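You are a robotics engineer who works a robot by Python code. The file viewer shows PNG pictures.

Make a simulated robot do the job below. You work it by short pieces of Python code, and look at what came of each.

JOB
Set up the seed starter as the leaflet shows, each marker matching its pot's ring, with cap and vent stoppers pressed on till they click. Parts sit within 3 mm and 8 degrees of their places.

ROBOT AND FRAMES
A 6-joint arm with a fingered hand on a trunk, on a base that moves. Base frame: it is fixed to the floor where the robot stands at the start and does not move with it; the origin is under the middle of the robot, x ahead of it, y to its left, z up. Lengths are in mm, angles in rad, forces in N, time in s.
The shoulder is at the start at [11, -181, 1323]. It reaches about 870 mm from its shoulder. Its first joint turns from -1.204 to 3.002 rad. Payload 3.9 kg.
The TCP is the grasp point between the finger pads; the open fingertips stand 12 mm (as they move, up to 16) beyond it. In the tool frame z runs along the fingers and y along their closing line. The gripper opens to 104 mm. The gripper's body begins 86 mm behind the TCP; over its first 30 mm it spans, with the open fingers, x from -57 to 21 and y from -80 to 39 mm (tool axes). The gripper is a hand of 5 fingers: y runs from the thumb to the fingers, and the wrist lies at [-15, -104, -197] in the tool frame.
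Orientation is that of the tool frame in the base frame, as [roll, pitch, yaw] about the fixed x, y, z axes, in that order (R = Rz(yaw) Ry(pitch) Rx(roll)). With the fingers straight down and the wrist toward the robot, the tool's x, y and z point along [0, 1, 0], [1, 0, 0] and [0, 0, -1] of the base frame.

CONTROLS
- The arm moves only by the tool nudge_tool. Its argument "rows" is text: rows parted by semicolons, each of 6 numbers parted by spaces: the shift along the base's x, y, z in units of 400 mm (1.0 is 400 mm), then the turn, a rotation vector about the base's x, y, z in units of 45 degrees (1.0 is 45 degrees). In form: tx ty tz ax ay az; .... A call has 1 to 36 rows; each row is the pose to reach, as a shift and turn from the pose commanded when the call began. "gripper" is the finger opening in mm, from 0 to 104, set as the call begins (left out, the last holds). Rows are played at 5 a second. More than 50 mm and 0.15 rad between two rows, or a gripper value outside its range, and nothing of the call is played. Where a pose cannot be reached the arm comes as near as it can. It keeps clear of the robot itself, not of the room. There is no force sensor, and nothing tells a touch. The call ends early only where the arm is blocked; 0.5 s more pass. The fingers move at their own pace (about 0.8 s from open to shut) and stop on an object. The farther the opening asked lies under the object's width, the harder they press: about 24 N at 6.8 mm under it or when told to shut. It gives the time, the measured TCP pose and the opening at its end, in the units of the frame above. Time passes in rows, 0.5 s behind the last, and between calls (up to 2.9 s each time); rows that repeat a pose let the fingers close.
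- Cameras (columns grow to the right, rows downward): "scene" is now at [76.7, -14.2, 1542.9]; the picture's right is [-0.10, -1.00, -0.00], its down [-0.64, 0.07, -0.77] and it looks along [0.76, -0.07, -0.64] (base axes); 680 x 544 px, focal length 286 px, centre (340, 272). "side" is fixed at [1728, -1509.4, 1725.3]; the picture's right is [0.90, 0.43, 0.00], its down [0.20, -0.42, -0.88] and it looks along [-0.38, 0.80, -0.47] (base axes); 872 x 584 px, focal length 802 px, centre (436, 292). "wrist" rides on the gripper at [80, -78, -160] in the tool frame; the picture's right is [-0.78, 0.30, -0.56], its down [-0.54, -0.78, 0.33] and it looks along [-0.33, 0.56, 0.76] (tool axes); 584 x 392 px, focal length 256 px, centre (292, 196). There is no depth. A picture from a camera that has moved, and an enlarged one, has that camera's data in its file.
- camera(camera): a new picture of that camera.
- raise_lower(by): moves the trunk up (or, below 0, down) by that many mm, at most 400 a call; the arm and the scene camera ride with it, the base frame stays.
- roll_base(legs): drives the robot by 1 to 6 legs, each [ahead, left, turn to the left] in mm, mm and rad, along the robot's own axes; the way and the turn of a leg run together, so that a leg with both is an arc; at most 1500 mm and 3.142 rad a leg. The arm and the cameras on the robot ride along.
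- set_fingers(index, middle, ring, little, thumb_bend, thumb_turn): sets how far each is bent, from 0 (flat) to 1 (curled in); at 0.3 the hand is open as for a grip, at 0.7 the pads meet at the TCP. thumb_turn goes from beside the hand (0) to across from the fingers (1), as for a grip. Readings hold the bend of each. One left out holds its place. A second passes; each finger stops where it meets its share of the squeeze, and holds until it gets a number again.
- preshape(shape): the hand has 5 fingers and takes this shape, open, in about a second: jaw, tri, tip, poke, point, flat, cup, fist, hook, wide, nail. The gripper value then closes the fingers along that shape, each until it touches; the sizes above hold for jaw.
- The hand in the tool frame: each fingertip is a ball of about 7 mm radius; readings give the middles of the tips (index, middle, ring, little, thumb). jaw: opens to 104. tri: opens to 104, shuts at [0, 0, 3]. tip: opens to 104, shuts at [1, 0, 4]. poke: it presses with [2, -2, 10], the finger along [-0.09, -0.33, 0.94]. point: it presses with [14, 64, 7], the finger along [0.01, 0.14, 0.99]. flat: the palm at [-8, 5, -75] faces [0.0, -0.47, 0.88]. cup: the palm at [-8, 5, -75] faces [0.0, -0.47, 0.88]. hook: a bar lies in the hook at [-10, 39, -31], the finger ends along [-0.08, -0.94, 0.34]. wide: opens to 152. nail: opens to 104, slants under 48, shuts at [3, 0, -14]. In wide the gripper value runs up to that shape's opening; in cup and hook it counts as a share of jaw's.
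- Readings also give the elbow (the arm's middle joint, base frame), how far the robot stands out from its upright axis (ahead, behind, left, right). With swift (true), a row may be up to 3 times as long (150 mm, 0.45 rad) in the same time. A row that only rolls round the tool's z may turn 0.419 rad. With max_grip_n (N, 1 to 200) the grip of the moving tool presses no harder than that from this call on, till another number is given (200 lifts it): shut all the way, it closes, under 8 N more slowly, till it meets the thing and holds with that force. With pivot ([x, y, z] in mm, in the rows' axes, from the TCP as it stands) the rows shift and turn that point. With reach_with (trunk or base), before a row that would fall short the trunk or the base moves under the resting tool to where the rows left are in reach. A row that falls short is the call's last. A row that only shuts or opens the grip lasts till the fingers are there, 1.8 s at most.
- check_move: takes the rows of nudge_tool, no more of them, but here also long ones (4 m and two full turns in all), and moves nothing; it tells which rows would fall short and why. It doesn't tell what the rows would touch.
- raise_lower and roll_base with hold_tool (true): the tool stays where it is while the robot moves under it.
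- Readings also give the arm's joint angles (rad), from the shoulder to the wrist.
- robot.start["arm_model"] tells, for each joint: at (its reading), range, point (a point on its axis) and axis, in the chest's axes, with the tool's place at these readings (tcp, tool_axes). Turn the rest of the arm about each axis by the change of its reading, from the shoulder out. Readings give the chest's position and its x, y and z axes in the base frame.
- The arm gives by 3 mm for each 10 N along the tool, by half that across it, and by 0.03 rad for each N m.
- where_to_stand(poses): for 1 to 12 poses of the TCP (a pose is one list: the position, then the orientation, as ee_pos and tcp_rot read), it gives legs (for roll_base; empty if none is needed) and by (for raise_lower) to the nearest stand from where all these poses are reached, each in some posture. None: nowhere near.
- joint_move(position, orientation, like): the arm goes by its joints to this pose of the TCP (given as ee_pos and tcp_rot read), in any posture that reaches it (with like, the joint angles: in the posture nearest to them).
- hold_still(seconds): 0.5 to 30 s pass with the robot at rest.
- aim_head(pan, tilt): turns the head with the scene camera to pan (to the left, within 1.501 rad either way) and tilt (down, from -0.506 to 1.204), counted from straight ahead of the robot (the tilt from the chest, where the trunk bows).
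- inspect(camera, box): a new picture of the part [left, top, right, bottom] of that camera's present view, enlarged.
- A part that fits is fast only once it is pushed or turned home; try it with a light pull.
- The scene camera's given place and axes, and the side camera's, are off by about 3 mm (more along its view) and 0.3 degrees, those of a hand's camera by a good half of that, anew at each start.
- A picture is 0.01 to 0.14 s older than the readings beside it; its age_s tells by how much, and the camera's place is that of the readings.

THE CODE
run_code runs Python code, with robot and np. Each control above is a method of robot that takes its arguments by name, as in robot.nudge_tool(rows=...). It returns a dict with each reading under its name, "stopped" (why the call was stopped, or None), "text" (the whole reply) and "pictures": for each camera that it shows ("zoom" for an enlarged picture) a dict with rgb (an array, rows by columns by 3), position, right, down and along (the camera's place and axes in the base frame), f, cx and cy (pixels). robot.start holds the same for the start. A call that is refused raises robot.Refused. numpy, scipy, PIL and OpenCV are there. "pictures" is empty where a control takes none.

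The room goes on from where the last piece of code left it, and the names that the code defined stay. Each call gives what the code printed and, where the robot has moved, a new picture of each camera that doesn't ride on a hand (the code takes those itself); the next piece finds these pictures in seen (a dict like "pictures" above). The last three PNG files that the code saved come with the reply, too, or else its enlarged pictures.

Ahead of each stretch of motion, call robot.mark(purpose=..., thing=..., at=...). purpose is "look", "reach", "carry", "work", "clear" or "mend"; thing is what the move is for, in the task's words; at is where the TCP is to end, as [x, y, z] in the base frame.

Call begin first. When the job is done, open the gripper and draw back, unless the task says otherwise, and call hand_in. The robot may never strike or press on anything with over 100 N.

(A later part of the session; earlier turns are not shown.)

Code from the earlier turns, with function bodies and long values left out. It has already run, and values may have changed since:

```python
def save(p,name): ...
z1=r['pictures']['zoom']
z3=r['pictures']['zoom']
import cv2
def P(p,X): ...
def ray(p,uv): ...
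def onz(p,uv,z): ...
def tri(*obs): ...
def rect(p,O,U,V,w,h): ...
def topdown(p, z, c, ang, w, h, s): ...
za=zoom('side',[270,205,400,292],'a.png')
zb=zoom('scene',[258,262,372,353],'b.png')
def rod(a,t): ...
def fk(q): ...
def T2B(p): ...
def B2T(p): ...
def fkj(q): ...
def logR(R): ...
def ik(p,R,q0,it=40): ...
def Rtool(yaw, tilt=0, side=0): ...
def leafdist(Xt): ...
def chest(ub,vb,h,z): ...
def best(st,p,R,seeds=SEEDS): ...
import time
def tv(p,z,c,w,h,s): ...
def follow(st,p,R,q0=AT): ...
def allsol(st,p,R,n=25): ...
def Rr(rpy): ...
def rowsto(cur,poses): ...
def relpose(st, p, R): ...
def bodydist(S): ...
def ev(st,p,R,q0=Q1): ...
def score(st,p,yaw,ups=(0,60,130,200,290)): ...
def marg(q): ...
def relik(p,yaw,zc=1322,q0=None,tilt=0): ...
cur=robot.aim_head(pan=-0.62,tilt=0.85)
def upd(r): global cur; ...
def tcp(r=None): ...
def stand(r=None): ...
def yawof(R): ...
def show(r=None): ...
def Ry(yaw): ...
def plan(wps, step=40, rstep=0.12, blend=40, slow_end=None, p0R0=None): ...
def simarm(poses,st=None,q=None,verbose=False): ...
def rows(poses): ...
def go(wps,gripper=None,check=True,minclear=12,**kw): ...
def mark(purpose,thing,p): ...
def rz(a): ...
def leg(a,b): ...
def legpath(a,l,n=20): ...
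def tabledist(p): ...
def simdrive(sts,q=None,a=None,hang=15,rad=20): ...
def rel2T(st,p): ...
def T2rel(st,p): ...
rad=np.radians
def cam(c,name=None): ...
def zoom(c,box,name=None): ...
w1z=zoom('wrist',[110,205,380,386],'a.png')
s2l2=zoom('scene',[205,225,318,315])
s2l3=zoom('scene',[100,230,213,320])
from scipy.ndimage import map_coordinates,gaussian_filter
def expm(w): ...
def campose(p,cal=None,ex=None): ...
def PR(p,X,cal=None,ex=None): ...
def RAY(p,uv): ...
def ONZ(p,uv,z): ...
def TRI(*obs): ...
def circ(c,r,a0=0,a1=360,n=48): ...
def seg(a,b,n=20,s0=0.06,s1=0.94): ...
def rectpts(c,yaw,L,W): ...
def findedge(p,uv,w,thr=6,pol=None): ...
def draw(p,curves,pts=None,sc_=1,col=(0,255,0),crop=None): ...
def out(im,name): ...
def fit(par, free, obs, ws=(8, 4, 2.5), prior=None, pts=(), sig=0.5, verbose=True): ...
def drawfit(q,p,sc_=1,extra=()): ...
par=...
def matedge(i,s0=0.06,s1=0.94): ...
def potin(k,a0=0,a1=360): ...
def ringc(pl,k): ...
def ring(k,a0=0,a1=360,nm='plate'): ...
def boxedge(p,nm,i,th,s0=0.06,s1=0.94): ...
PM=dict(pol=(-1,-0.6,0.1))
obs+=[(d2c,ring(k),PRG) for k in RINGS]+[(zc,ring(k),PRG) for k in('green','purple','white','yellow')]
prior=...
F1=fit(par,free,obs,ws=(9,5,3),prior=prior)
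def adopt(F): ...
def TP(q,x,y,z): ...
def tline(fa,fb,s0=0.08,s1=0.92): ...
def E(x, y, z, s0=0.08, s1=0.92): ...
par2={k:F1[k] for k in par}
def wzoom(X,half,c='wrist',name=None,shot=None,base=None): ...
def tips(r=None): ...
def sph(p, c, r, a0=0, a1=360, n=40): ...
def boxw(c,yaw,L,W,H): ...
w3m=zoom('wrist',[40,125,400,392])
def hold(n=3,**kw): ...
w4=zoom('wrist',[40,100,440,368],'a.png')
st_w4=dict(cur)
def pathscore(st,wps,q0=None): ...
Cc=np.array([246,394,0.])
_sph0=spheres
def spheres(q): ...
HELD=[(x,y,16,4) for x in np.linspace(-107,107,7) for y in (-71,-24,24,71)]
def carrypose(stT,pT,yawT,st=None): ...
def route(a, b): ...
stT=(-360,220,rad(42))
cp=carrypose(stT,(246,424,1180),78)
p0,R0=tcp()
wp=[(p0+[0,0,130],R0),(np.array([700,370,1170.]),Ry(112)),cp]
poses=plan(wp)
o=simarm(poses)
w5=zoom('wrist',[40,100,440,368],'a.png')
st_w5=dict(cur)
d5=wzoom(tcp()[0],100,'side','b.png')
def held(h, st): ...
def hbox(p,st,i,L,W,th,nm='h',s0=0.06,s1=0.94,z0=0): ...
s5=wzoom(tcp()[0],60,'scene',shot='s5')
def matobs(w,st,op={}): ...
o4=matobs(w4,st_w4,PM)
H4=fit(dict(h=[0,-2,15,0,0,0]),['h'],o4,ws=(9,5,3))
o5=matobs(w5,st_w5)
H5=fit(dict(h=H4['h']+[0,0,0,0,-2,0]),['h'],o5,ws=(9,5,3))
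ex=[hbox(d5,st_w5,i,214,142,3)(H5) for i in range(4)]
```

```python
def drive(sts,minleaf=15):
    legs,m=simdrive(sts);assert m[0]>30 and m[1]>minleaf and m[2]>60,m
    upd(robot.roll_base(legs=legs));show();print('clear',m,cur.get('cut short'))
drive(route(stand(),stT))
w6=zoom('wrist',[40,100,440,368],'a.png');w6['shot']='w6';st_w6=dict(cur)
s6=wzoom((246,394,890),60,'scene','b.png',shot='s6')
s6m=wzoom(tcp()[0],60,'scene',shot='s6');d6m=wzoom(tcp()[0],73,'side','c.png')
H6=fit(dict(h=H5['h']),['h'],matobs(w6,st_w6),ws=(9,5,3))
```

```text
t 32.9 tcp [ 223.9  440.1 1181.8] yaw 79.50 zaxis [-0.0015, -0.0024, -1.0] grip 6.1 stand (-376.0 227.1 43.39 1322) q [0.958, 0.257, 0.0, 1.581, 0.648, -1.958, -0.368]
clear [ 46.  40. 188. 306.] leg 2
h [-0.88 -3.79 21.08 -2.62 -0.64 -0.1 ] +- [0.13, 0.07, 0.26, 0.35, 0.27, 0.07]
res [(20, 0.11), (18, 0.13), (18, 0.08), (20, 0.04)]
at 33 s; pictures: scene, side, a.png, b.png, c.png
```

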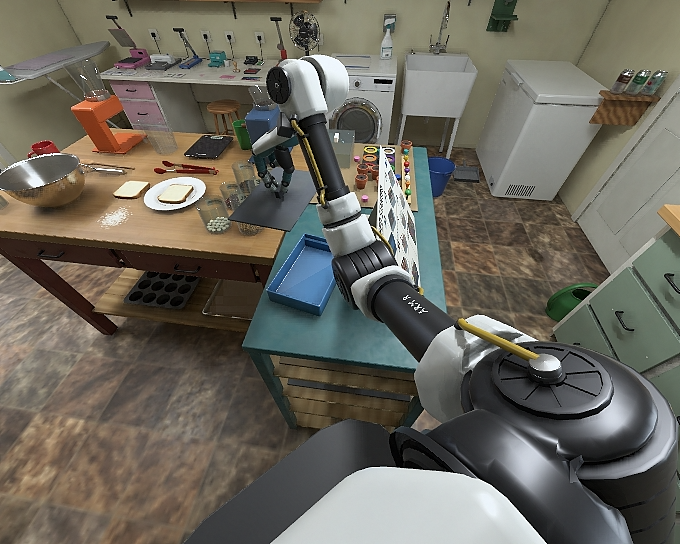

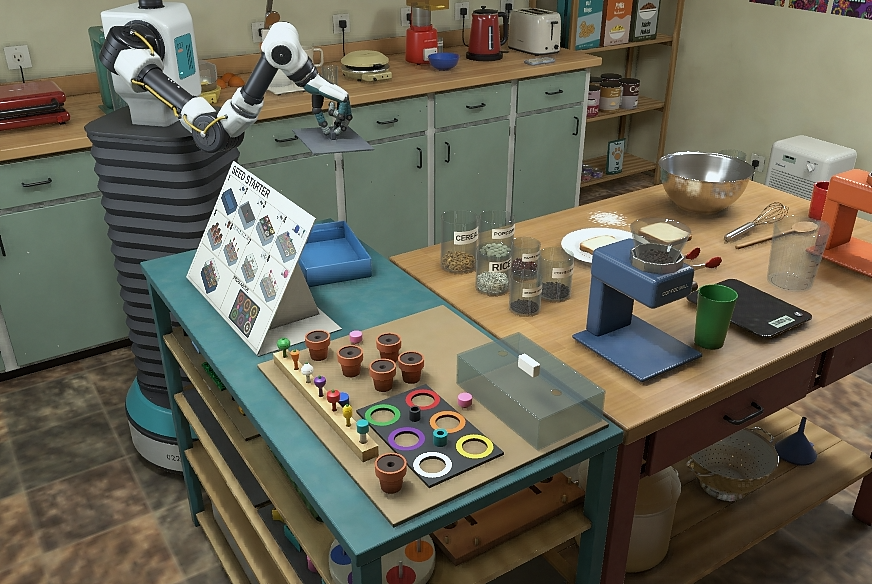

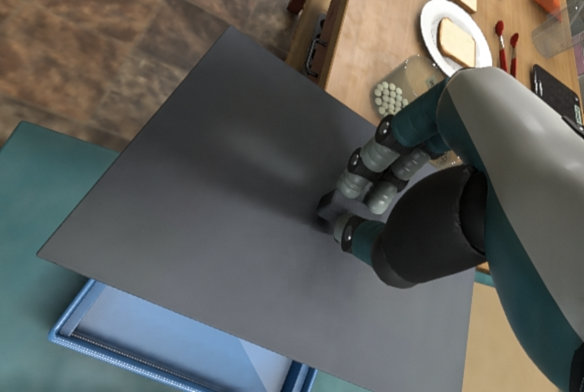

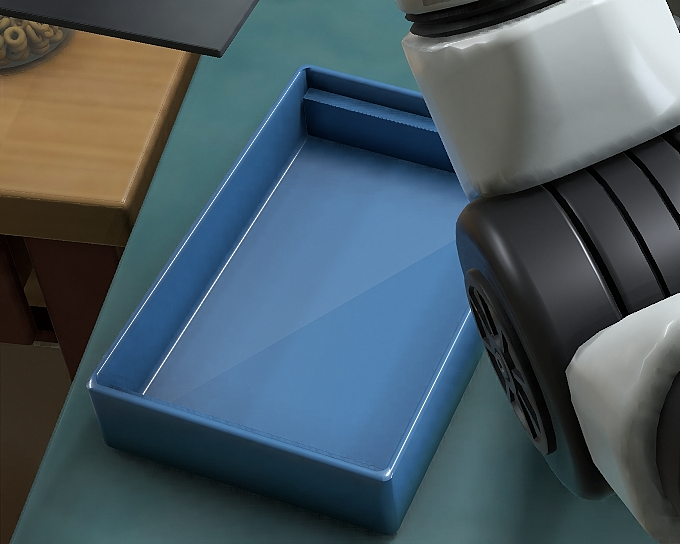

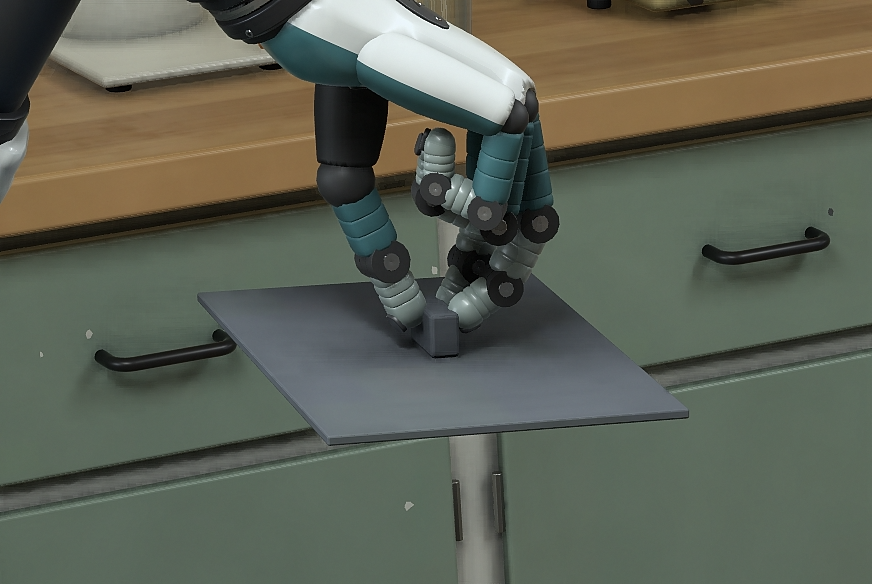

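```python
print(cur['fingertips'],cur['bend'])
BLU=dict(pol=None)
tobs=[(zb,E(None,(1,1),2,0.45,0.92)),(zb,E((1,0),None,2)),(zb,E((1,4),None,5,0.15)),(zb,E((1,8),None,5,0.15)),(zb,E((1,4),None,6,0.3)),
 (za,E(None,(1,1),2,0.35)),(za,E((-1,0),None,2,0.45)),(za,E((-1,4),None,5,0.45)),(za,E((-1,4),None,6,0.35)),
 (w1z,E((1,0),None,2,0.08,0.65)),(w1z,E((1,4),None,6,0.15,0.65)),(w1z,E((1,4),None,5,0.1,0.65)),(w1z,E((-1,4),None,5)),
 (s6,E(None,(1,1),2)),(s6,E((1,0),None,2,0.5)),(s6,E((1,4),None,5,0.45)),(s6,E((1,8),None,5,0.45)),(s6,E((1,4),None,6,0.4))]
q0={k:np.array(v,float) for k,v in par2.items()}
def traywire(q):
    d=q['td'];L=[]
    for a,b,z in[(0,1,2),(8,7,2),(4,7,5),(4,7,6),(0,1,3),(8,7,5)]:
        L.append(np.array([TP(q,i*d[a],j*d[b],d[z]) for i,j in[(-1,-1),(1,-1),(1,1),(-1,1),(-1,-1)]]))
    return L
tpts=[(zb,lambda q:TP(q,q['td'][8],q['td'][7],q['td'][5]),(395.5,77),1.5),(zb,lambda q:TP(q,q['td'][4],q['td'][7],q['td'][6]),(388.5,123),1.5),(za,lambda q:TP(q,-q['td'][4],q['td'][7],q['td'][6]),(501,219.5),1.5),(za,lambda q:TP(q,-q['td'][4],q['td'][7],q['td'][5]),(498,152),1.5)]
out(cv2.resize(np.array(s6['rgb']),None,fx=2,fy=2,interpolation=cv2.INTER_CUBIC),'a.png')
out(draw(s6,traywire(q0),sc_=2),'b.png')
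out(draw(w6,traywire(q0),sc_=2),'c.png')
```

```text
[[7.8, 7.6, 4.4], [-9.6, 8.2, 3.5], [-24.6, -4.2, -65.1], [-36.2, -4.7, -70.6], [-0.2, -12.9, 2.1]] [0.69, 0.7, 1.0, 1.0, 0.65, 1.0]
at 33 s; pictures: a.png, b.png, c.png
```

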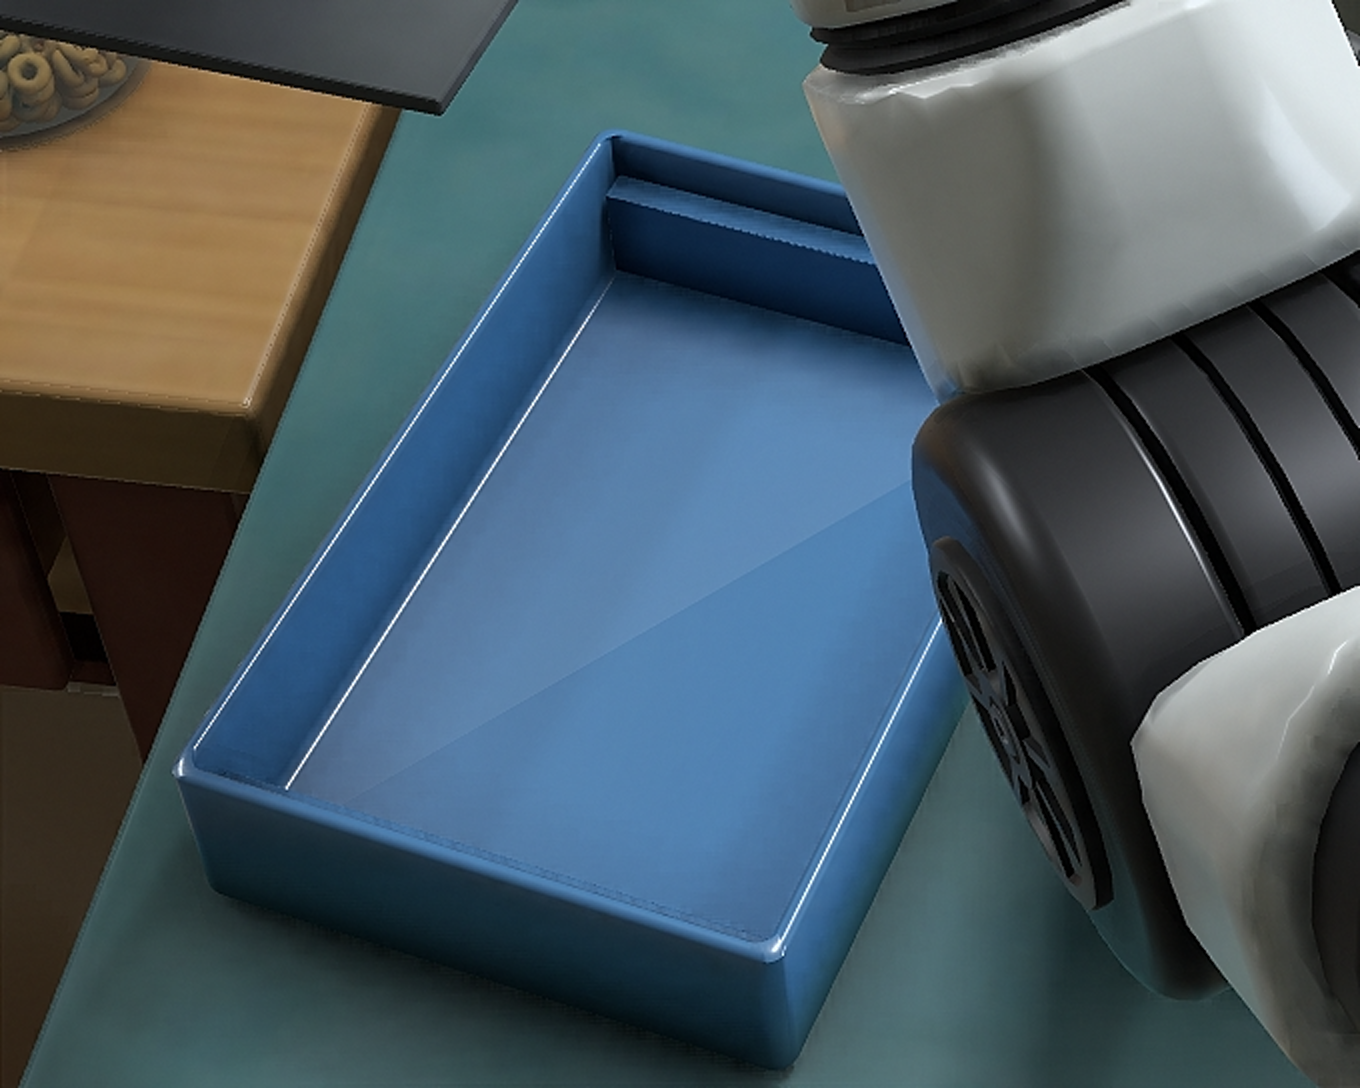

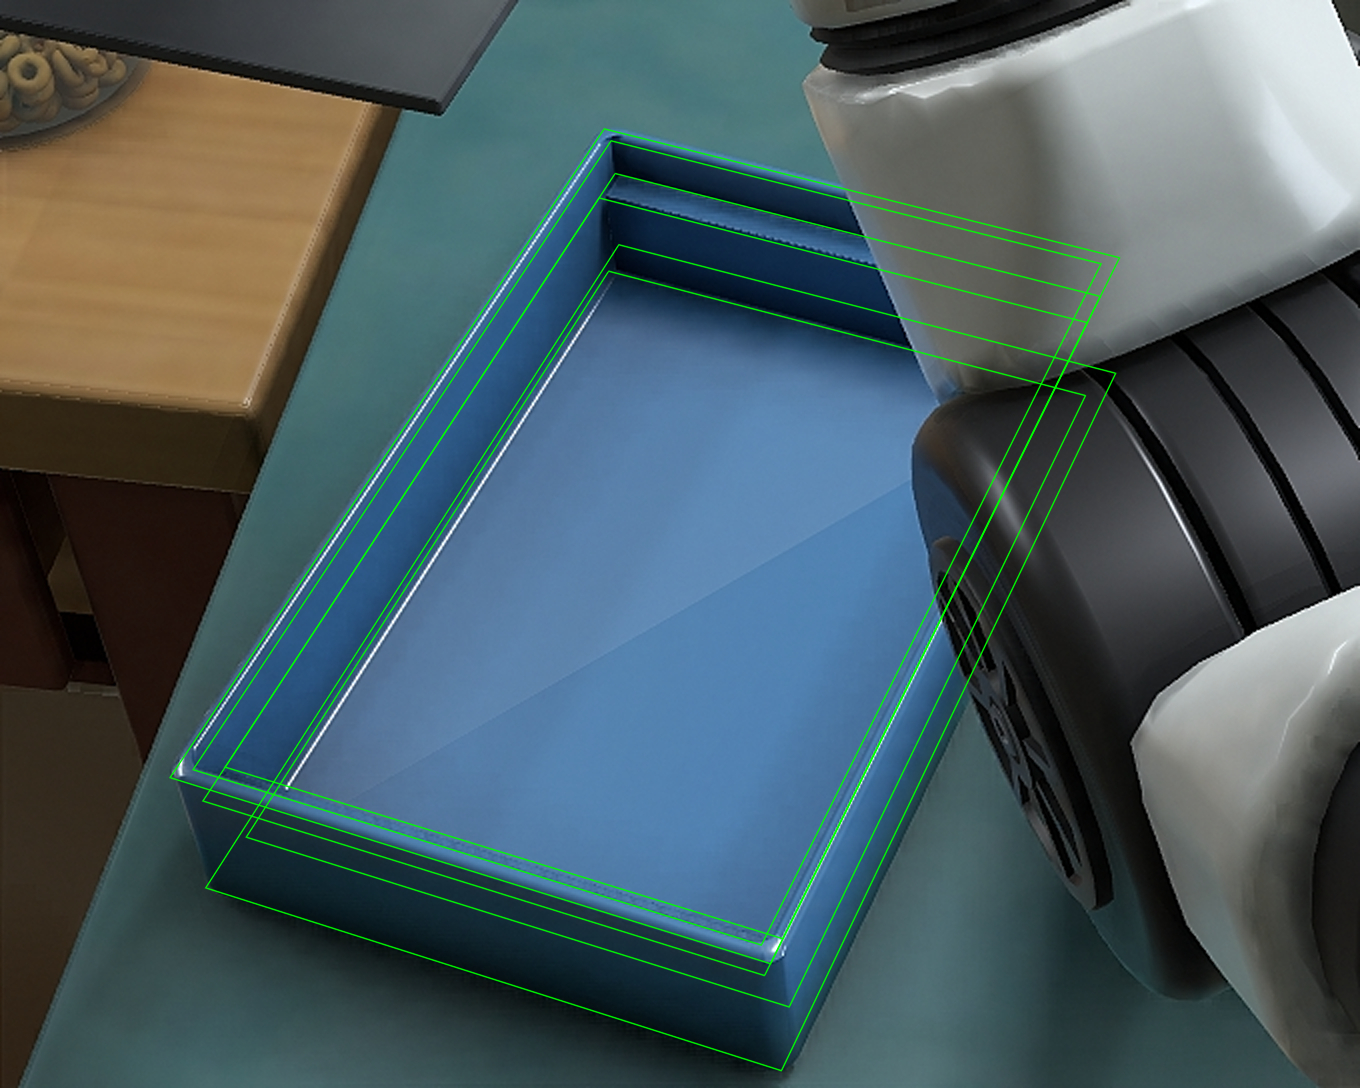

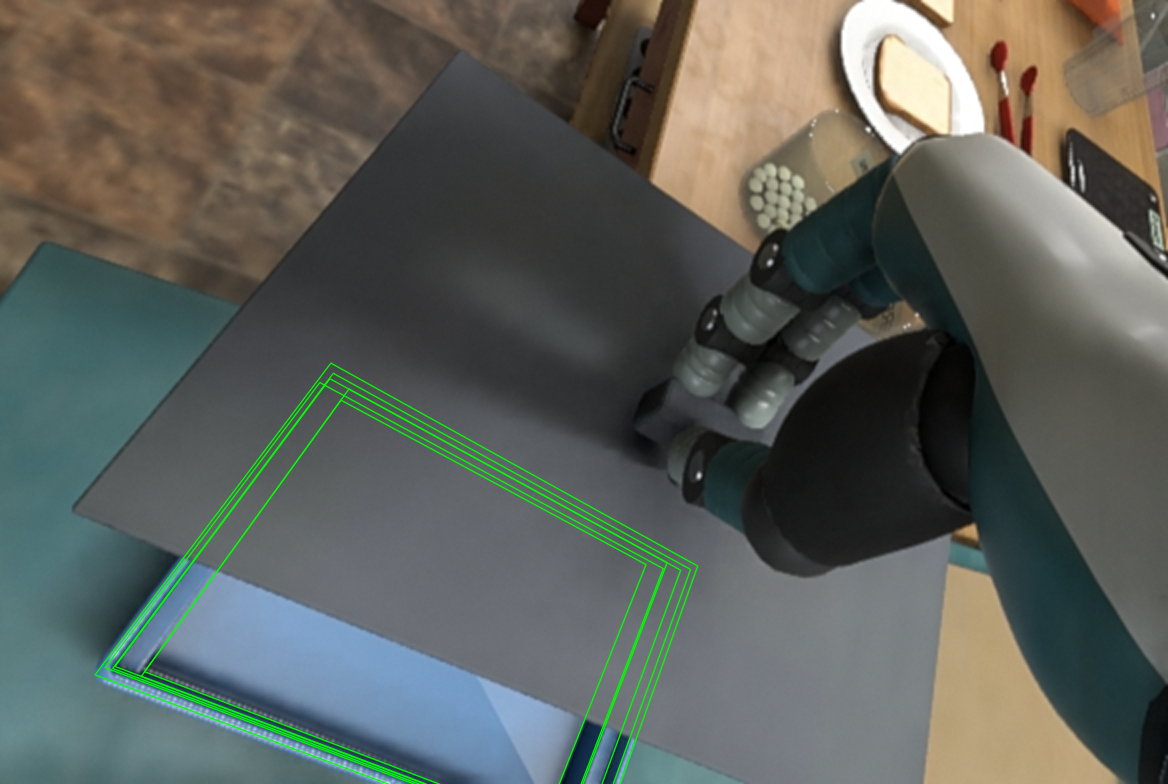

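```python
def rim(p,axis,sg,side,s0=0.08,s1=0.92):
    # silhouette of the rounded rim; axis 'x': long wall at y=sg ; side +1 outer, -1 inner ; td: 0,1 outer half sizes, 2 top, 7,8 inner, 9 radius
    def f(q):
        d=q['td'];r=d[9]
        if axis=='x': y=sg*(d[1]-r if side>0 else d[7]+r);a=TP(q,-d[0],y,d[2]-r);b=TP(q,d[0],y,d[2]-r);ow=TP(q,0,sg,0)-TP(q,0,0,0)
        else: x=sg*(d[0]-r if side>0 else d[8]+r);a=TP(q,x,-d[1],d[2]-r);b=TP(q,x,d[1],d[2]-r);ow=TP(q,sg,0,0)-TP(q,0,0,0)
        n=np.cross(b-a,a-campose(p)[0]);n/=np.linalg.norm(n);n*=np.sign(n@ow)*side
        return seg(a+n*r,b+n*r,20,s0,s1)
    return f
def tc(sx,ix,sy,iy,iz): return lambda q:TP(q,sx*q['td'][ix],sy*q['td'][iy],q['td'][iz])
T5=dict(thr=4)
tobs=[(zb,rim(zb,'x',1,1,0.45),T5),(zb,rim(zb,'y',1,1),T5),(zb,E((1,4),None,5,0.15),T5),(zb,E((1,8),None,5,0.15),T5),(zb,E((1,4),None,6,0.3),T5),
 (za,rim(za,'x',1,1,0.35),T5),(za,rim(za,'y',-1,1,0.45),T5),(za,E((-1,4),None,5,0.45),T5),(za,E((-1,4),None,6,0.35),T5),(za,rim(za,'y',1,-1,0.1,0.9),T5),(za,rim(za,'x',-1,-1,0.7,0.93),T5),
 (w1z,rim(w1z,'y',1,1,0.08,0.65),T5),(w1z,E((1,4),None,6,0.15,0.65),T5),(w1z,E((1,4),None,5,0.1,0.65),T5),(w1z,rim(w1z,'x',-1,-1,0.1,0.8),T5),(w1z,rim(w1z,'x',1,1,0.06,0.45),T5),
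 (s6,rim(s6,'x',1,1),T5),(s6,rim(s6,'y',1,1,0.5),T5),(s6,E((1,4),None,5,0.45),T5),(s6,E((1,8),None,5,0.45),T5),(s6,E((1,4),None,6,0.4),T5),
 (w6,rim(w6,'x',-1,1,0.06,0.45),T5),(w6,rim(w6,'y',-1,1,0.06,0.3),T5)]
tpts=[(s6,tc(1,4,1,7,6),(307.75,134.75),1),(s6,tc(1,4,1,7,5),(303.75,97.75),1),(s6,tc(1,8,1,7,5),(308.25,87.75),1),(zb,tc(1,4,1,7,6),(389.25,122.75),1),(zb,tc(1,4,1,7,5),(386.75,86.25),1),(zb,tc(1,8,1,7,5),(395.25,76.25),1),(za,tc(-1,4,1,7,6),(501.2,219.2),1),(za,tc(-1,4,1,7,5),(497.8,151.8),1),(za,tc(-1,8,1,7,5),(492.5,142.5),1)]
par3={k:F1[k] for k in par};par3['tray']=[246,393,-12];par3['td']=[124,78,908.5,862,109,895,866,74,120,2]
for s_ in('w3','w5','w6','s5','s6'):par3['ex_'+s_]=np.zeros(6);prior['ex_'+s_]=prior['ex_w1']
par3['h5']=H5['h'];par3['h6']=H6['h'];d5['shot']=None
hobs=[(w3m,boxedge(w3m,'mat',3,3),PM),(w3m,boxedge(w3m,'mat',0,3),PM),(w3m,boxedge(w3m,'mat',2,3,0.6,0.96),PM),(w3m,boxedge(w3m,'mat',1,3,0.05,0.4),PM)]
def mo(w,st,nm,L): return [(w,hbox(w,st,i,214,142,3,nm,a,b),{}) for i,a,b in L]
WM=[(3,.06,.94),(0,.06,.75),(2,.58,.97),(1,.2,.5)]
hobs+=mo(w5,st_w5,'h5',WM)+mo(w6,st_w6,'h6',WM)+mo(s5,st_w5,'h5',[(3,.06,.94),(0,.06,.5),(2,.5,.94)])+mo(d5,st_w5,'h5',[(0,.2,.94),(1,.06,.94),(2,.06,.35)])
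hobs+=mo(s6m,st_w6,'h6',[(3,.06,.94),(0,.06,.5),(2,.5,.94)])+mo(d6m,st_w6,'h6',[(0,.06,.94),(1,.06,.94),(2,.06,.7),(3,.6,.94)])
prior['td']=(np.array([124,78,908.5,862,109,895,866,74,120,2]),np.array([5,5,5,1,5,5,5,5,5,0.3]))
t0=time.time();F2=fit(par3,list(par3),obs+tobs+hobs,ws=(5,3),prior=prior,pts=tpts);print(time.time()-t0)
out(np.hstack([drawfit(F2,s6),drawfit(F2,zb)]),'a.png');out(np.hstack([drawfit(F2,za),drawfit(F2,d6m)]),'b.png');out(np.hstack([drawfit(F2,w1z,1.5),drawfit(F2,w6,1.5)]),'c.png')
```

```text
cal_scene [-0.47 -2.15  0.51 -0.72 -0.03  1.83] +- [0.61, 0.79, 0.79, 0.74, 0.93, 1.13]
cal_side [-0.68  0.44 -0.29 -2.77 -0.74  0.03] +- [0.39, 0.71, 0.48, 1.33, 1.22, 1.27]
cal_wrist [-4.18 -5.7  -2.45  0.08  0.85 -1.77] +- [0.9, 0.96, 0.87, 0.79, 0.57, 1.05]
ex_w1 [-1.49  0.05 -0.24 -0.15  0.64 -0.47] +- [0.67, 0.66, 0.73, 0.33, 0.35, 0.34]
ex_w2 [ 0.24  0.63  0.57  0.03 -0.09 -0.09] +- [0.66, 0.65, 0.67, 0.33, 0.32, 0.29]
ex_s2 [-0.14  0.04  0.36 -0.06 -0.35  0.53] +- [0.51, 0.61, 0.67, 0.37, 0.35, 0.37]
ex_s0 [-0.04 -0.05  0.23  0.27  0.03  0.14] +- [0.5, 0.53, 0.6, 0.36, 0.35, 0.38]
mat [741.71 411.95 870.89  -0.24 213.82 141.98] +- [0.55, 0.48, 1.2, 0.05, 0.18, 0.13]
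potz [914.49  21.34] +- [1.2, 0.03]
pA [735.48 292.07] +- [0.54, 0.49]
pB [817.33 293.42] +- [0.55, 0.51]
pC [736.85 206.97] +- [0.55, 0.5]
pD [650.64 179.63] +- [0.56, 0.49]
pE [811.89 235.32] +- [0.56, 0.52]
plate [973.55 230.83 873.9    0.83  79.94  42.02  30.98] +- [0.65, 0.56, 1.22, 0.05, 0.07, 0.05, 0.03]
tray [244.54 394.15 -12.08] +- [0.61, 0.5, 0.05]
td [121.64  76.16 908.63 862.   113.21 891.26 862.07  75.34 122.89   2.18] +- [0.17, 0.12, 1.19, 1.0, 0.21, 1.19, 1.2, 0.12, 0.21, 0.3]
ex_w3 [-0.1   0.54 -0.57  0.63  0.21 -0.25] +- [0.72, 0.73, 0.67, 0.29, 0.3, 0.27]
ex_w5 [ 0.4  -0.33 -0.57 -0.24 -0.15  0.35] +- [0.76, 0.76, 0.71, 0.32, 0.33, 0.34]
ex_w6 [ 0.52 -1.46  0.56 -0.26 -0.55  0.39] +- [0.68, 0.68, 0.68, 0.3, 0.31, 0.26]
ex_s5 [ 0.14 -0.43  0.55  0.21  0.2  -0.4 ] +- [0.62, 0.64, 0.7, 0.35, 0.34, 0.37]
ex_s6 [ 0.02  0.36 -1.12 -0.44  0.12 -0.24] +- [0.54, 0.57, 0.65, 0.35, 0.34, 0.36]
h5 [ 2.3  -1.05 16.83 -1.82  0.28  2.04] +- [0.56, 0.54, 1.22, 0.05, 0.06, 0.07]
h6 [-0.23 -3.1  22.34 -2.45 -0.79  0.04] +- [0.56, 0.51, 1.18, 0.05, 0.04, 0.06]
res [(20, 0.3), (20, 0.06), (20, 0.1), (20, 0.14), (20, 0.24), (20, 0.07), (20, 0.22), (20, 0.05), (20, 0.06), (20, 0.07), (20, 0.08), (20, 0.24), (20, 0.13), (20, 0.14), (20, 0.1), (32, 0.17), (32, 0.17), (32, 0.08), (32, 0.08), (32, 0.07), (32, 0.11), (32, 0.11), (32, 0.06), (32, 0.06), (32, 0.11), (32, 0.13), (32, 0.09), (32, 0.06), (32, 0.09), (29, 0.04), (30, 0.06), (32, 0.05), (32, 0.07), (32, 0.08), (32, 0.16), (32, 0.11), (20, 0.16), (20, 0.05), (20, 0.15), (20, 0.13), (20, 0.05), (20, 0.34), (20, 0.35), (20, 0.08), (20, 0.13), (18, 0.41), (17, 0.12), (20, 0.68), (20, 0.44), (20, 0.21), (16, 0.3), (16, 0.1), (20, 0.22), (19, 0.42), (20, 0.16), (19, 0.07), (20, 0.09), (20, 0.05), (16, 0.42), (20, 0.03), (20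, 0.07), (20, 0.02), (20, 0.05), (19, 0.05), (19, 0.21), (20, 0.06), (20, 0.13), (20, 0.16), (18, 0.08), (18, 0.24), (20, 0.06), (20, 0.07), (20, 0.14), (20, 0.06), (20, 0.12), (20, 0.35), (17, 0.12), (20, 0.06), (19, 0.12), (19, 0.15), (18, 0.25), (20, 0.12), (19, 0.25), (20, 0.11)]
80.13438892364502
at 33 s; pictures: a.png, b.png, c.png
```

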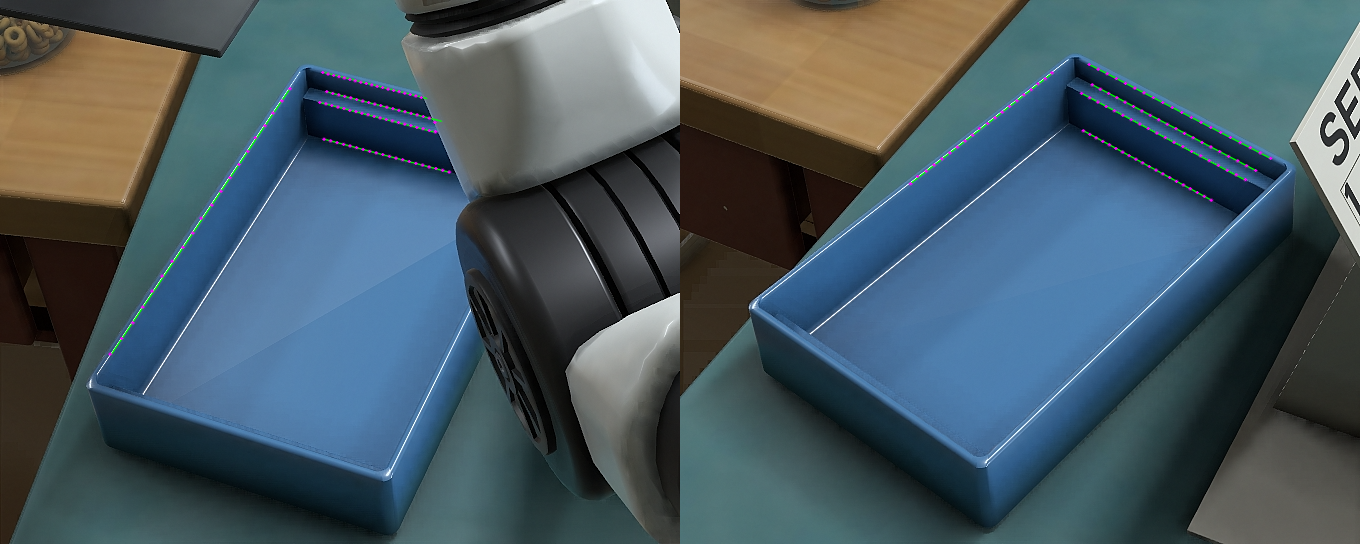

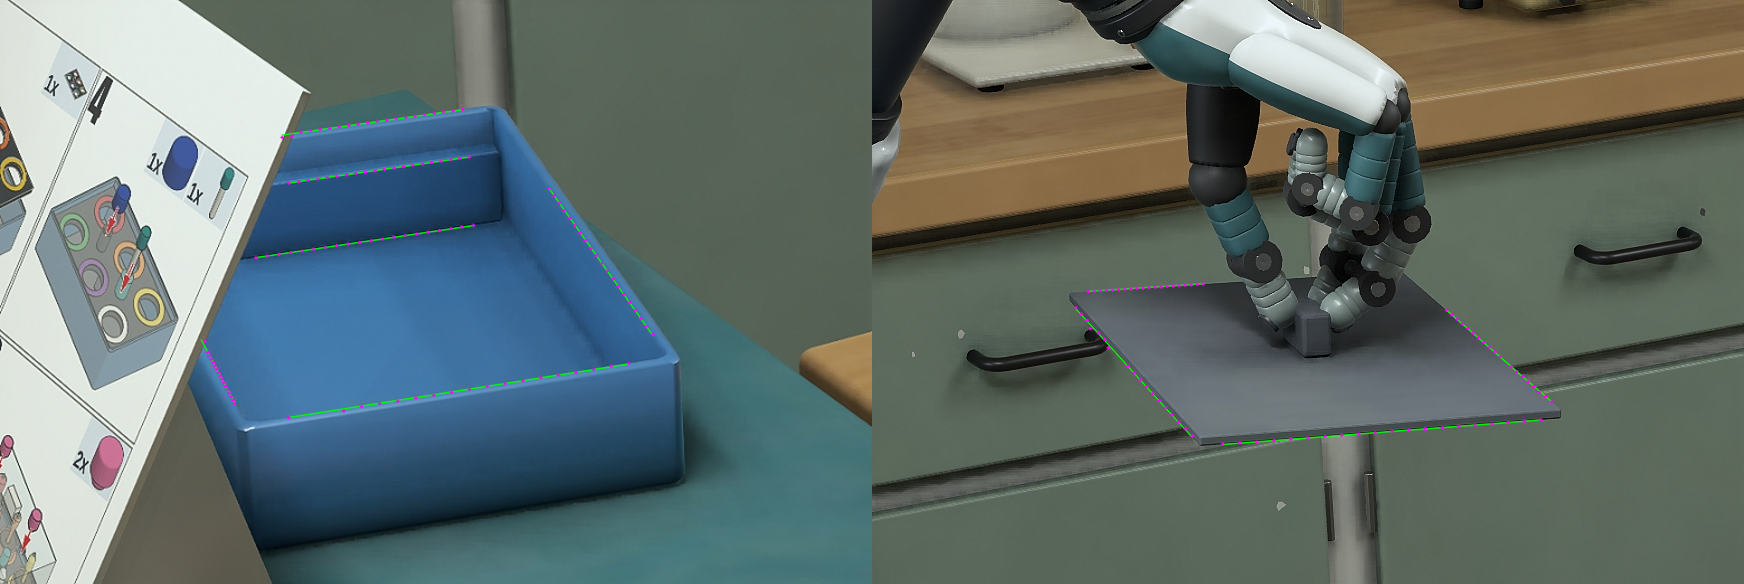

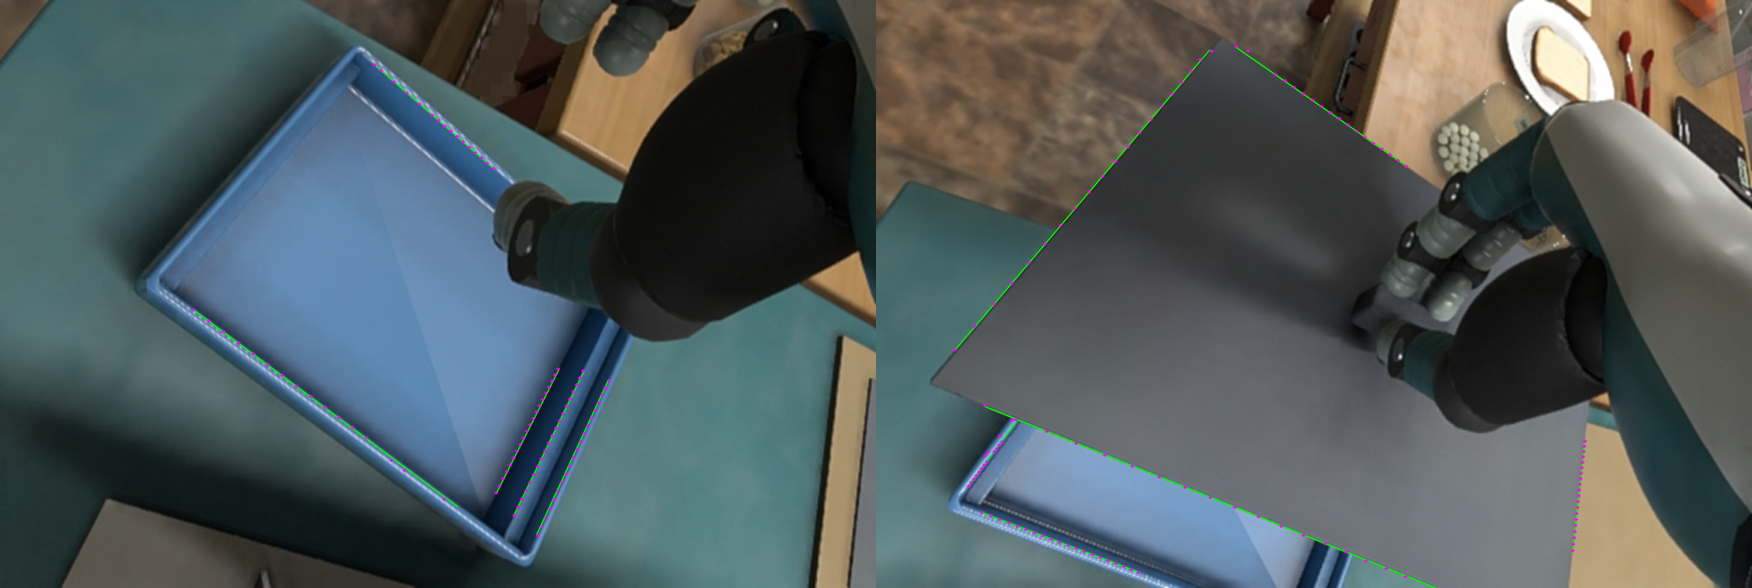

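```python
_fe=findedge
def findedge(p,uv,w,thr=6,pol=None):
    if isinstance(pol,str):
        key='_h'+pol
        if key not in p:
            g=gaussian_filter(np.array(p['rgb'],float),(0.8,0.8,0))+12;s=g.sum(2)
            v={'bg':(g[...,2]-g[...,1])/s,'rg':(g[...,0]-g[...,1])/s,'rb':(g[...,0]-g[...,2])/s}[pol]*400
            p[key]={'_g':np.stack([v,0*v,0*v],-1)}
        return _fe(p[key],uv,w,thr,None)
    return _fe(p,uv,w,thr,pol)
BG=dict(thr=4,pol='bg',ws=1.3)
tobs=[(zb,rim(zb,'x',1,1,0.45),BG),(zb,rim(zb,'y',1,1),BG),(zb,E((1,4),None,5,0.15),T5),(zb,E((1,8),None,5,0.15),T5),(zb,E((1,4),None,6,0.3),T5),
 (za,rim(za,'x',1,1,0.35),BG),(za,rim(za,'y',-1,1,0.45),BG),(za,E((-1,4),None,5,0.45),T5),(za,E((-1,4),None,6,0.35),T5),
 (w1z,rim(w1z,'y',1,1,0.08,0.65),BG),(w1z,E((1,4),None,6,0.15,0.65),T5),(w1z,E((1,4),None,5,0.1,0.65),T5),(w1z,rim(w1z,'x',1,1,0.12,0.45),BG),(w1z,E((-1,4),None,5,0.15,0.7),dict(thr=3,ws=0.5)),
 (s6,rim(s6,'x',1,1),BG),(s6,rim(s6,'y',1,1,0.5),BG),(s6,E((1,4),None,5,0.45),T5),(s6,E((1,8),None,5,0.45),T5),(s6,E((1,4),None,6,0.4),T5),
 (w6,rim(w6,'x',-1,1,0.06,0.45),BG),(w6,rim(w6,'y',-1,1,0.06,0.3),BG)]
par4={k:F2[k] for k in par3};par4['tray']=[245,393.5,-12];par4['td']=[124,78,909,862,110,894,865,74,120,2]
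t0=time.time();F2=fit(par4,list(par4),obs+tobs+hobs,ws=(5,3),prior=prior,pts=tpts);print(time.time()-t0)
out(np.hstack([drawfit(F2,s6),drawfit(F2,zb)]),'a.png');out(np.hstack([drawfit(F2,za),draw(za,traywire(F2))]),'b.png');out(np.hstack([drawfit(F2,w1z,1.5),drawfit(F2,w6,1.5)]),'c.png')
```

```text
cal_scene [-1.17 -3.68  2.15 -0.29 -1.32  2.33] +- [0.63, 0.8, 0.81, 0.74, 0.94, 1.15]
cal_side [-0.2  -0.44 -0.23 -0.96 -0.67  0.17] +- [0.43, 0.72, 0.49, 1.36, 1.23, 1.32]
cal_wrist [-2.54 -1.13 -3.11 -0.81  0.59 -2.16] +- [1.02, 1.11, 0.87, 0.8, 0.59, 1.06]
ex_w1 [-0.87 -0.63  0.38 -0.52  0.16 -0.42] +- [0.68, 0.67, 0.74, 0.33, 0.35, 0.38]
ex_w2 [ 0.11 -0.81  0.6  -0.43 -0.12 -0.36] +- [0.66, 0.66, 0.67, 0.33, 0.33, 0.3]
ex_s2 [ 0.34  0.46 -0.06 -0.03 -0.08  0.19] +- [0.52, 0.61, 0.67, 0.37, 0.35, 0.37]
ex_s0 [ 0.19  0.42  0.23 -0.07  0.07 -0.17] +- [0.51, 0.53, 0.6, 0.36, 0.35, 0.38]
mat [741.38 412.68 871.31  -0.25 213.94 141.97] +- [0.56, 0.48, 1.21, 0.05, 0.18, 0.13]
potz [914.85  21.34] +- [1.2, 0.03]
pA [735.08 292.79] +- [0.55, 0.48]
pB [816.99 294.17] +- [0.56, 0.51]
pC [736.48 207.7 ] +- [0.56, 0.5]
pD [650.22 180.38] +- [0.57, 0.49]
pE [811.61 236.07] +- [0.57, 0.51]
plate [972.87 231.94 873.78   0.85  80.03  42.04  31.  ] +- [0.66, 0.57, 1.23, 0.05, 0.08, 0.05, 0.03]
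tray [245.14 392.87 -12.1 ] +- [0.59, 0.52, 0.06]
td [125.06  78.73 908.86 862.   110.33 893.99 864.84  75.8  119.93   2.34] +- [0.2, 0.22, 1.22, 1.0, 0.14, 1.21, 1.21, 0.27, 0.17, 0.29]
ex_w3 [ 0.03  0.44 -0.44  0.5  -0.04 -0.16] +- [0.71, 0.74, 0.67, 0.3, 0.3, 0.28]
ex_w5 [ 0.22  0.01 -0.24  0.25  0.19  0.5 ] +- [0.76, 0.76, 0.71, 0.32, 0.33, 0.34]
ex_w6 [ 0.25  0.88 -0.61  0.14 -0.14  0.35] +- [0.72, 0.7, 0.68, 0.3, 0.3, 0.27]
ex_s5 [-0.06 -0.49  0.11  0.22  0.34 -0.37] +- [0.62, 0.64, 0.7, 0.35, 0.34, 0.37]
ex_s6 [-0.51 -0.54 -0.2  -0.13 -0.37  0.38] +- [0.54, 0.58, 0.65, 0.36, 0.35, 0.36]
h5 [ 1.89 -0.78 16.19 -1.8   0.25  2.01] +- [0.56, 0.54, 1.23, 0.05, 0.06, 0.07]
h6 [-1.02 -2.94 21.24 -2.47 -0.79 -0.02] +- [0.54, 0.51, 1.19, 0.05, 0.03, 0.06]
res [(20, 0.24), (20, 0.08), (20, 0.05), (20, 0.04), (20, 0.07), (20, 0.03), (20, 0.15), (20, 0.04), (20, 0.07), (20, 0.1), (20, 0.08), (20, 0.07), (20, 0.08), (20, 0.06), (20, 0.07), (32, 0.16), (32, 0.21), (32, 0.09), (32, 0.05), (32, 0.06), (32, 0.09), (32, 0.08), (32, 0.05), (32, 0.06), (32, 0.07), (32, 0.05), (32, 0.05), (32, 0.05), (32, 0.08), (29, 0.06), (30, 0.05), (32, 0.06), (32, 0.09), (32, 0.08), (32, 0.09), (31, 0.09), (20, 0.04), (20, 0.19), (20, 0.24), (20, 0.06), (20, 0.04), (0, None), (18, 0.15), (20, 0.24), (20, 0.15), (20, 0.09), (20, 0.2), (20, 0.15), (20, 0.15), (20, 0.26), (19, 0.06), (18, 0.15), (20, 0.16), (18, 0.06), (20, 0.06), (19, 0.02), (20, 0.25), (20, 0.05), (20, 0.06), (20, 0.04), (20, 0.08), (19, 0.06), (19, 0.19), (20, 0.04), (20, 0.17), (20, 0.09), (18, 0.11), (18, 0.16), (20, 0.07), (20, 0.08), (20, 0.15), (20, 0.13), (20, 0.13), (20, 0.43), (17, 0.17), (20, 0.12), (19, 0.09), (19, 0.14), (11, 0.15), (20, 0.12), (19, 0.2), (20, 0.09)]
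52.52378463745117
at 33 s; pictures: a.png, b.png, c.png
```

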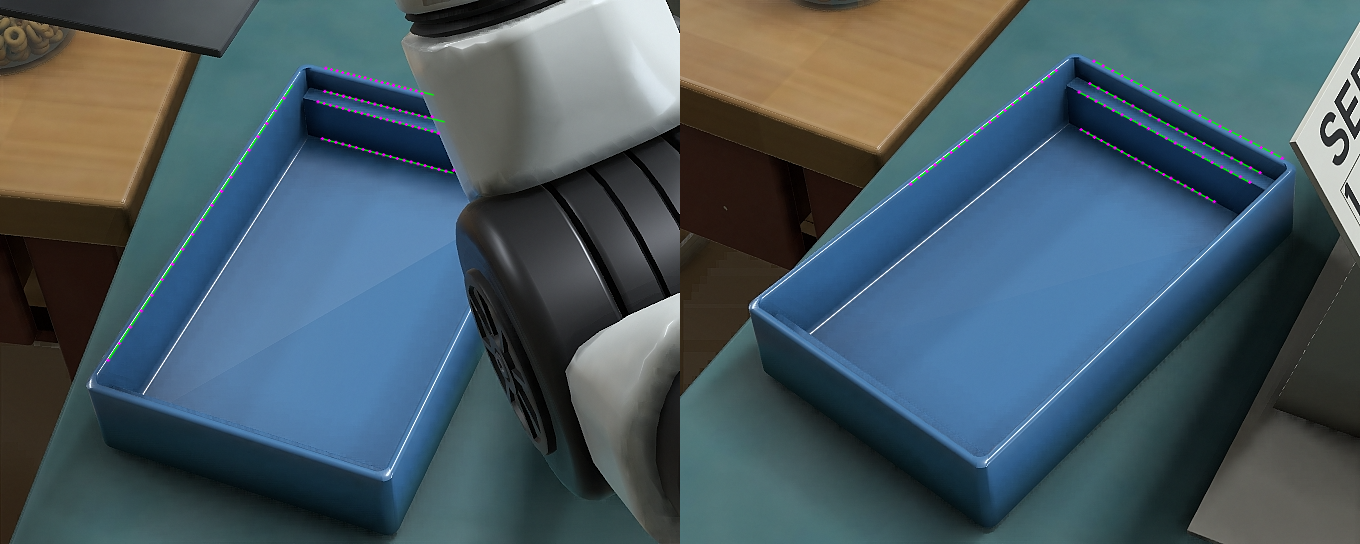

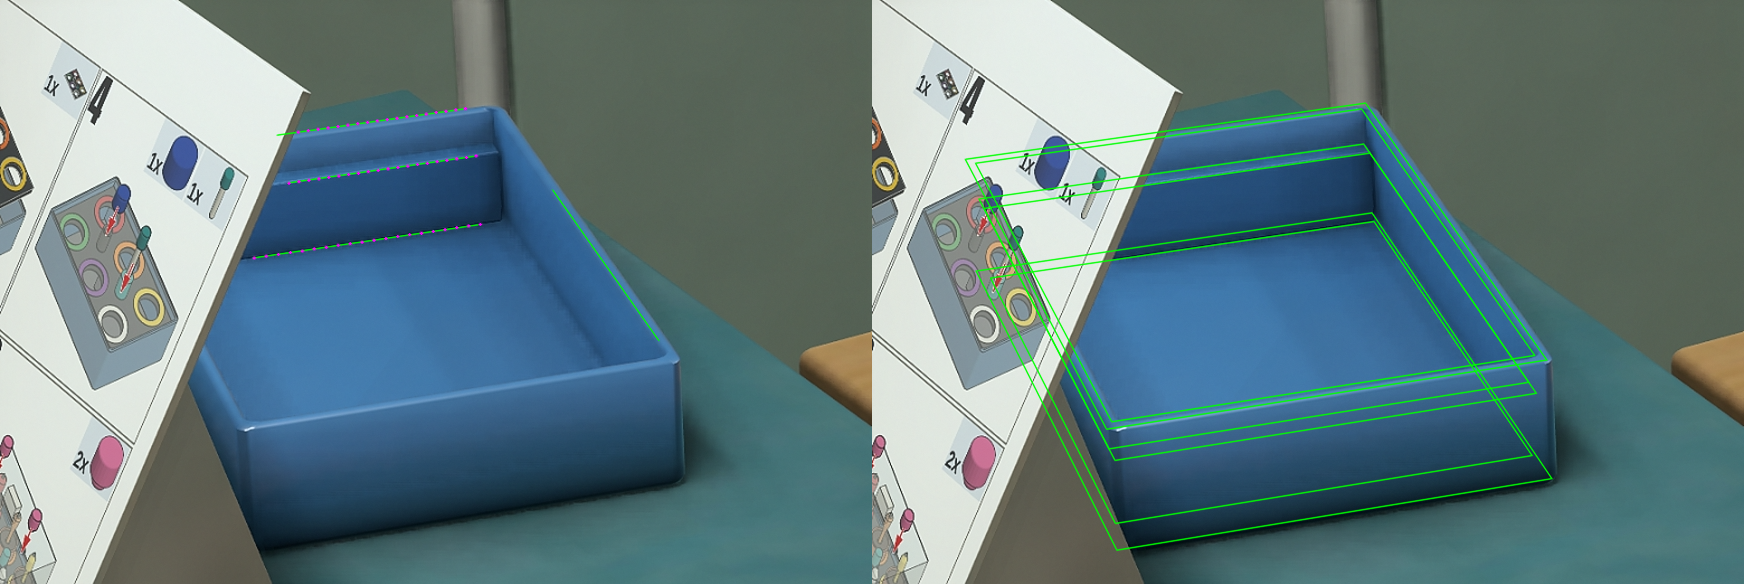

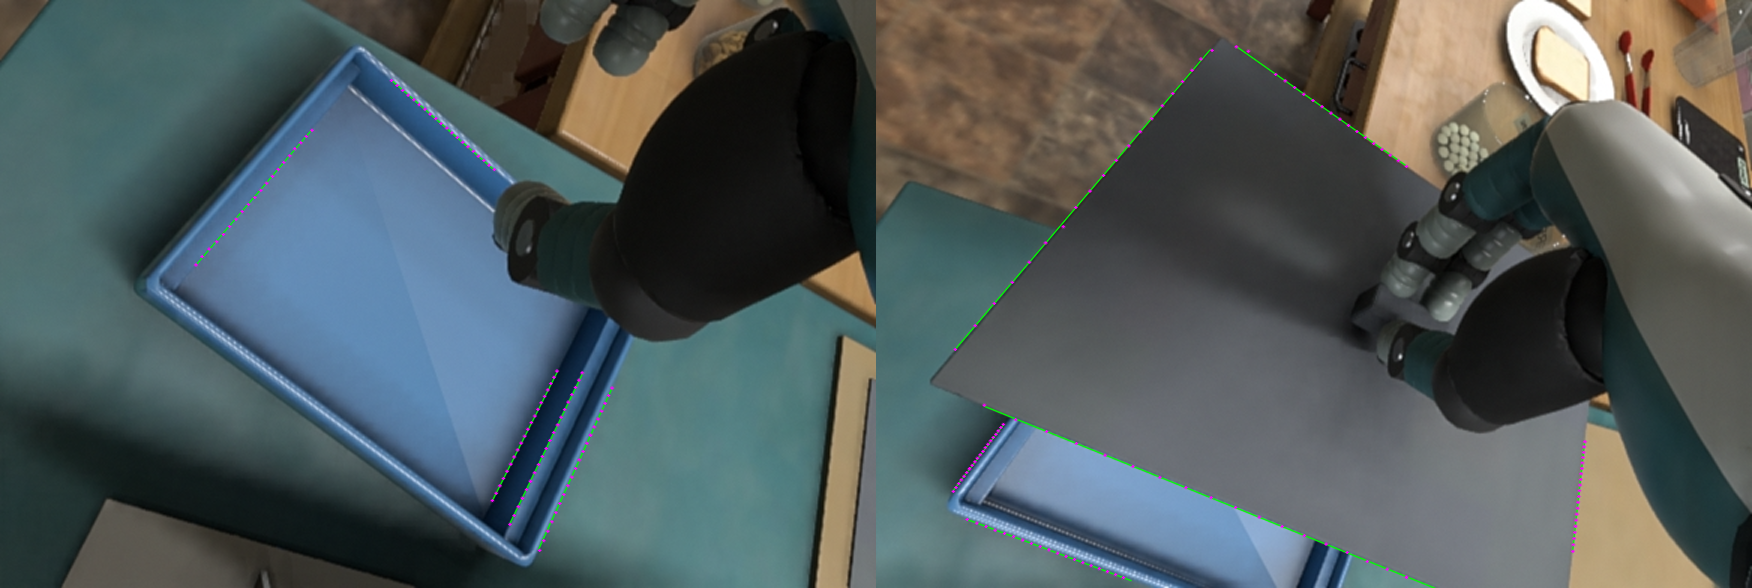

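```python
adopt(F2)
TRAY=dict(tray=np.array([245.3,393.8,-12.1]),td=np.array([125,80,909,861,110,894,865,75,120,2.3]))
def posefor(h,c,yaw,level=1.0):
    # TCP pose that puts the held thing's frame at c, level, with its X axis at yaw
    F=rz(np.radians(yaw))@expm(np.radians(np.array(h[3:6])*[level,level,1])).T;R=F@np.diag([-1.,1,-1]);return np.array(c,float)-R@h[:3],R
h=F2['h6'];pT,RT_=posefor(h,[245.3,393.8,919],-12.1);print(pT,yawof(RT_),RT_[:,2])
wp=[(pT+[0,30,120],RT_),(pT+[0,8,35],RT_),(pT,RT_)]
o=simarm(plan(wp,step=35));print(o)
print(simarm([(pT-[0,0,z],RT_) for z in range(0,55,5)],q=o[1],verbose=True))
```

```text
[245.01 395.93 940.36] 77.89813514276149 [-0.    0.05 -1.  ]
(array([ 3.65, 61.19,  0.1 ]), array([ 0.52,  0.36,  0.  ,  1.42,  0.76, -1.39, -0.61]))
[245. 396. 940.] [ 0.52  0.36  0.    1.42  0.76 -1.39 -0.61] 4
[245. 396. 935.] [ 0.52  0.36  0.    1.41  0.76 -1.38 -0.62] 4
[245. 396. 930.] [ 0.51  0.36  0.    1.4   0.75 -1.37 -0.63] 4
[245. 396. 925.] [ 0.51  0.35  0.    1.38  0.75 -1.36 -0.64] 5
[245. 396. 920.] [ 0.51  0.35  0.    1.37  0.75 -1.35 -0.64] 7
[245. 396. 915.] [ 0.51  0.35  0.    1.36  0.75 -1.34 -0.65] 9
[245. 396. 910.] [ 0.51  0.34  0.    1.35  0.75 -1.33 -0.66] 11
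[245. 396. 905.] [ 0.5   0.34  0.    1.34  0.75 -1.32 -0.67] 13
[245. 396. 900.] [ 0.5   0.34  0.    1.32  0.75 -1.3  -0.68] 16
[245. 396. 895.] [ 0.5   0.34  0.    1.31  0.75 -1.29 -0.69] 17
[245. 396. 890.] [ 0.5   0.33  0.    1.29  0.75 -1.28 -0.7 ] 20
(array([ 3.64, 53.92,  0.61]), array([ 0.5 ,  0.33,  0.  ,  1.29,  0.75, -1.28, -0.7 ]))
at 33 s; pictures: none, as the robot has not moved
```

```python
def leafdist(Xt):
    u=np.clip(Xt[:,0],149,573);dv=(u-149)*0.026
    a=np.array([69.,861]);b=np.array([220.,1124]);d=b-a;Y=np.stack([Xt[:,1]-dv,Xt[:,2]],1)
    s=np.clip(((Y-a)@d)/(d@d),0,1);return np.hypot(np.linalg.norm(Y-(a+s[:,None]*d),axis=1),Xt[:,0]-u)
h=F2['h6'].copy();h[3]=0;pT,RT_=posefor(h,[245.3,393.8,920],-12.1);print(pT,yawof(RT_),RT_[:,2])
wp=[(pT+[0,30,120],RT_),(pT+[0,8,35],RT_),(pT,RT_)]
print(simarm(plan(wp,step=35)))
go(wp,step=35,slow_end=8)
w7=zoom('wrist',[10,70,460,372],'a.png');w7['shot']='w7';st_w7=dict(cur)
s7=wzoom((246,394,900),57,'scene','b.png',shot='s7');d7=wzoom((246,394,930),73,'side','c.png')
print(cur['fingertips'])
```

```text
[245.2  396.83 941.25] 77.91522598639511 [-0.01  0.   -1.  ]
(array([16.74, 59.04,  0.09]), array([ 0.55,  0.34,  0.  ,  1.39,  0.71, -1.43, -0.61]))
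t 35.4 tcp [244.4 395.3 940.9] yaw 77.95 zaxis [-0.0101, 0.0005, -0.9999] grip 6.1 stand (-376.0 227.0 43.39 1322) q [0.536, 0.342, 0.0, 1.433, 0.702, -1.447, -0.592]
[[7.8, 7.6, 4.4], [-9.6, 8.2, 3.5], [-24.6, -4.2, -65.1], [-36.2, -4.7, -70.6], [-0.2, -12.9, 2.1]]
at 35 s; pictures: scene, side, a.png, b.png, c.png
```

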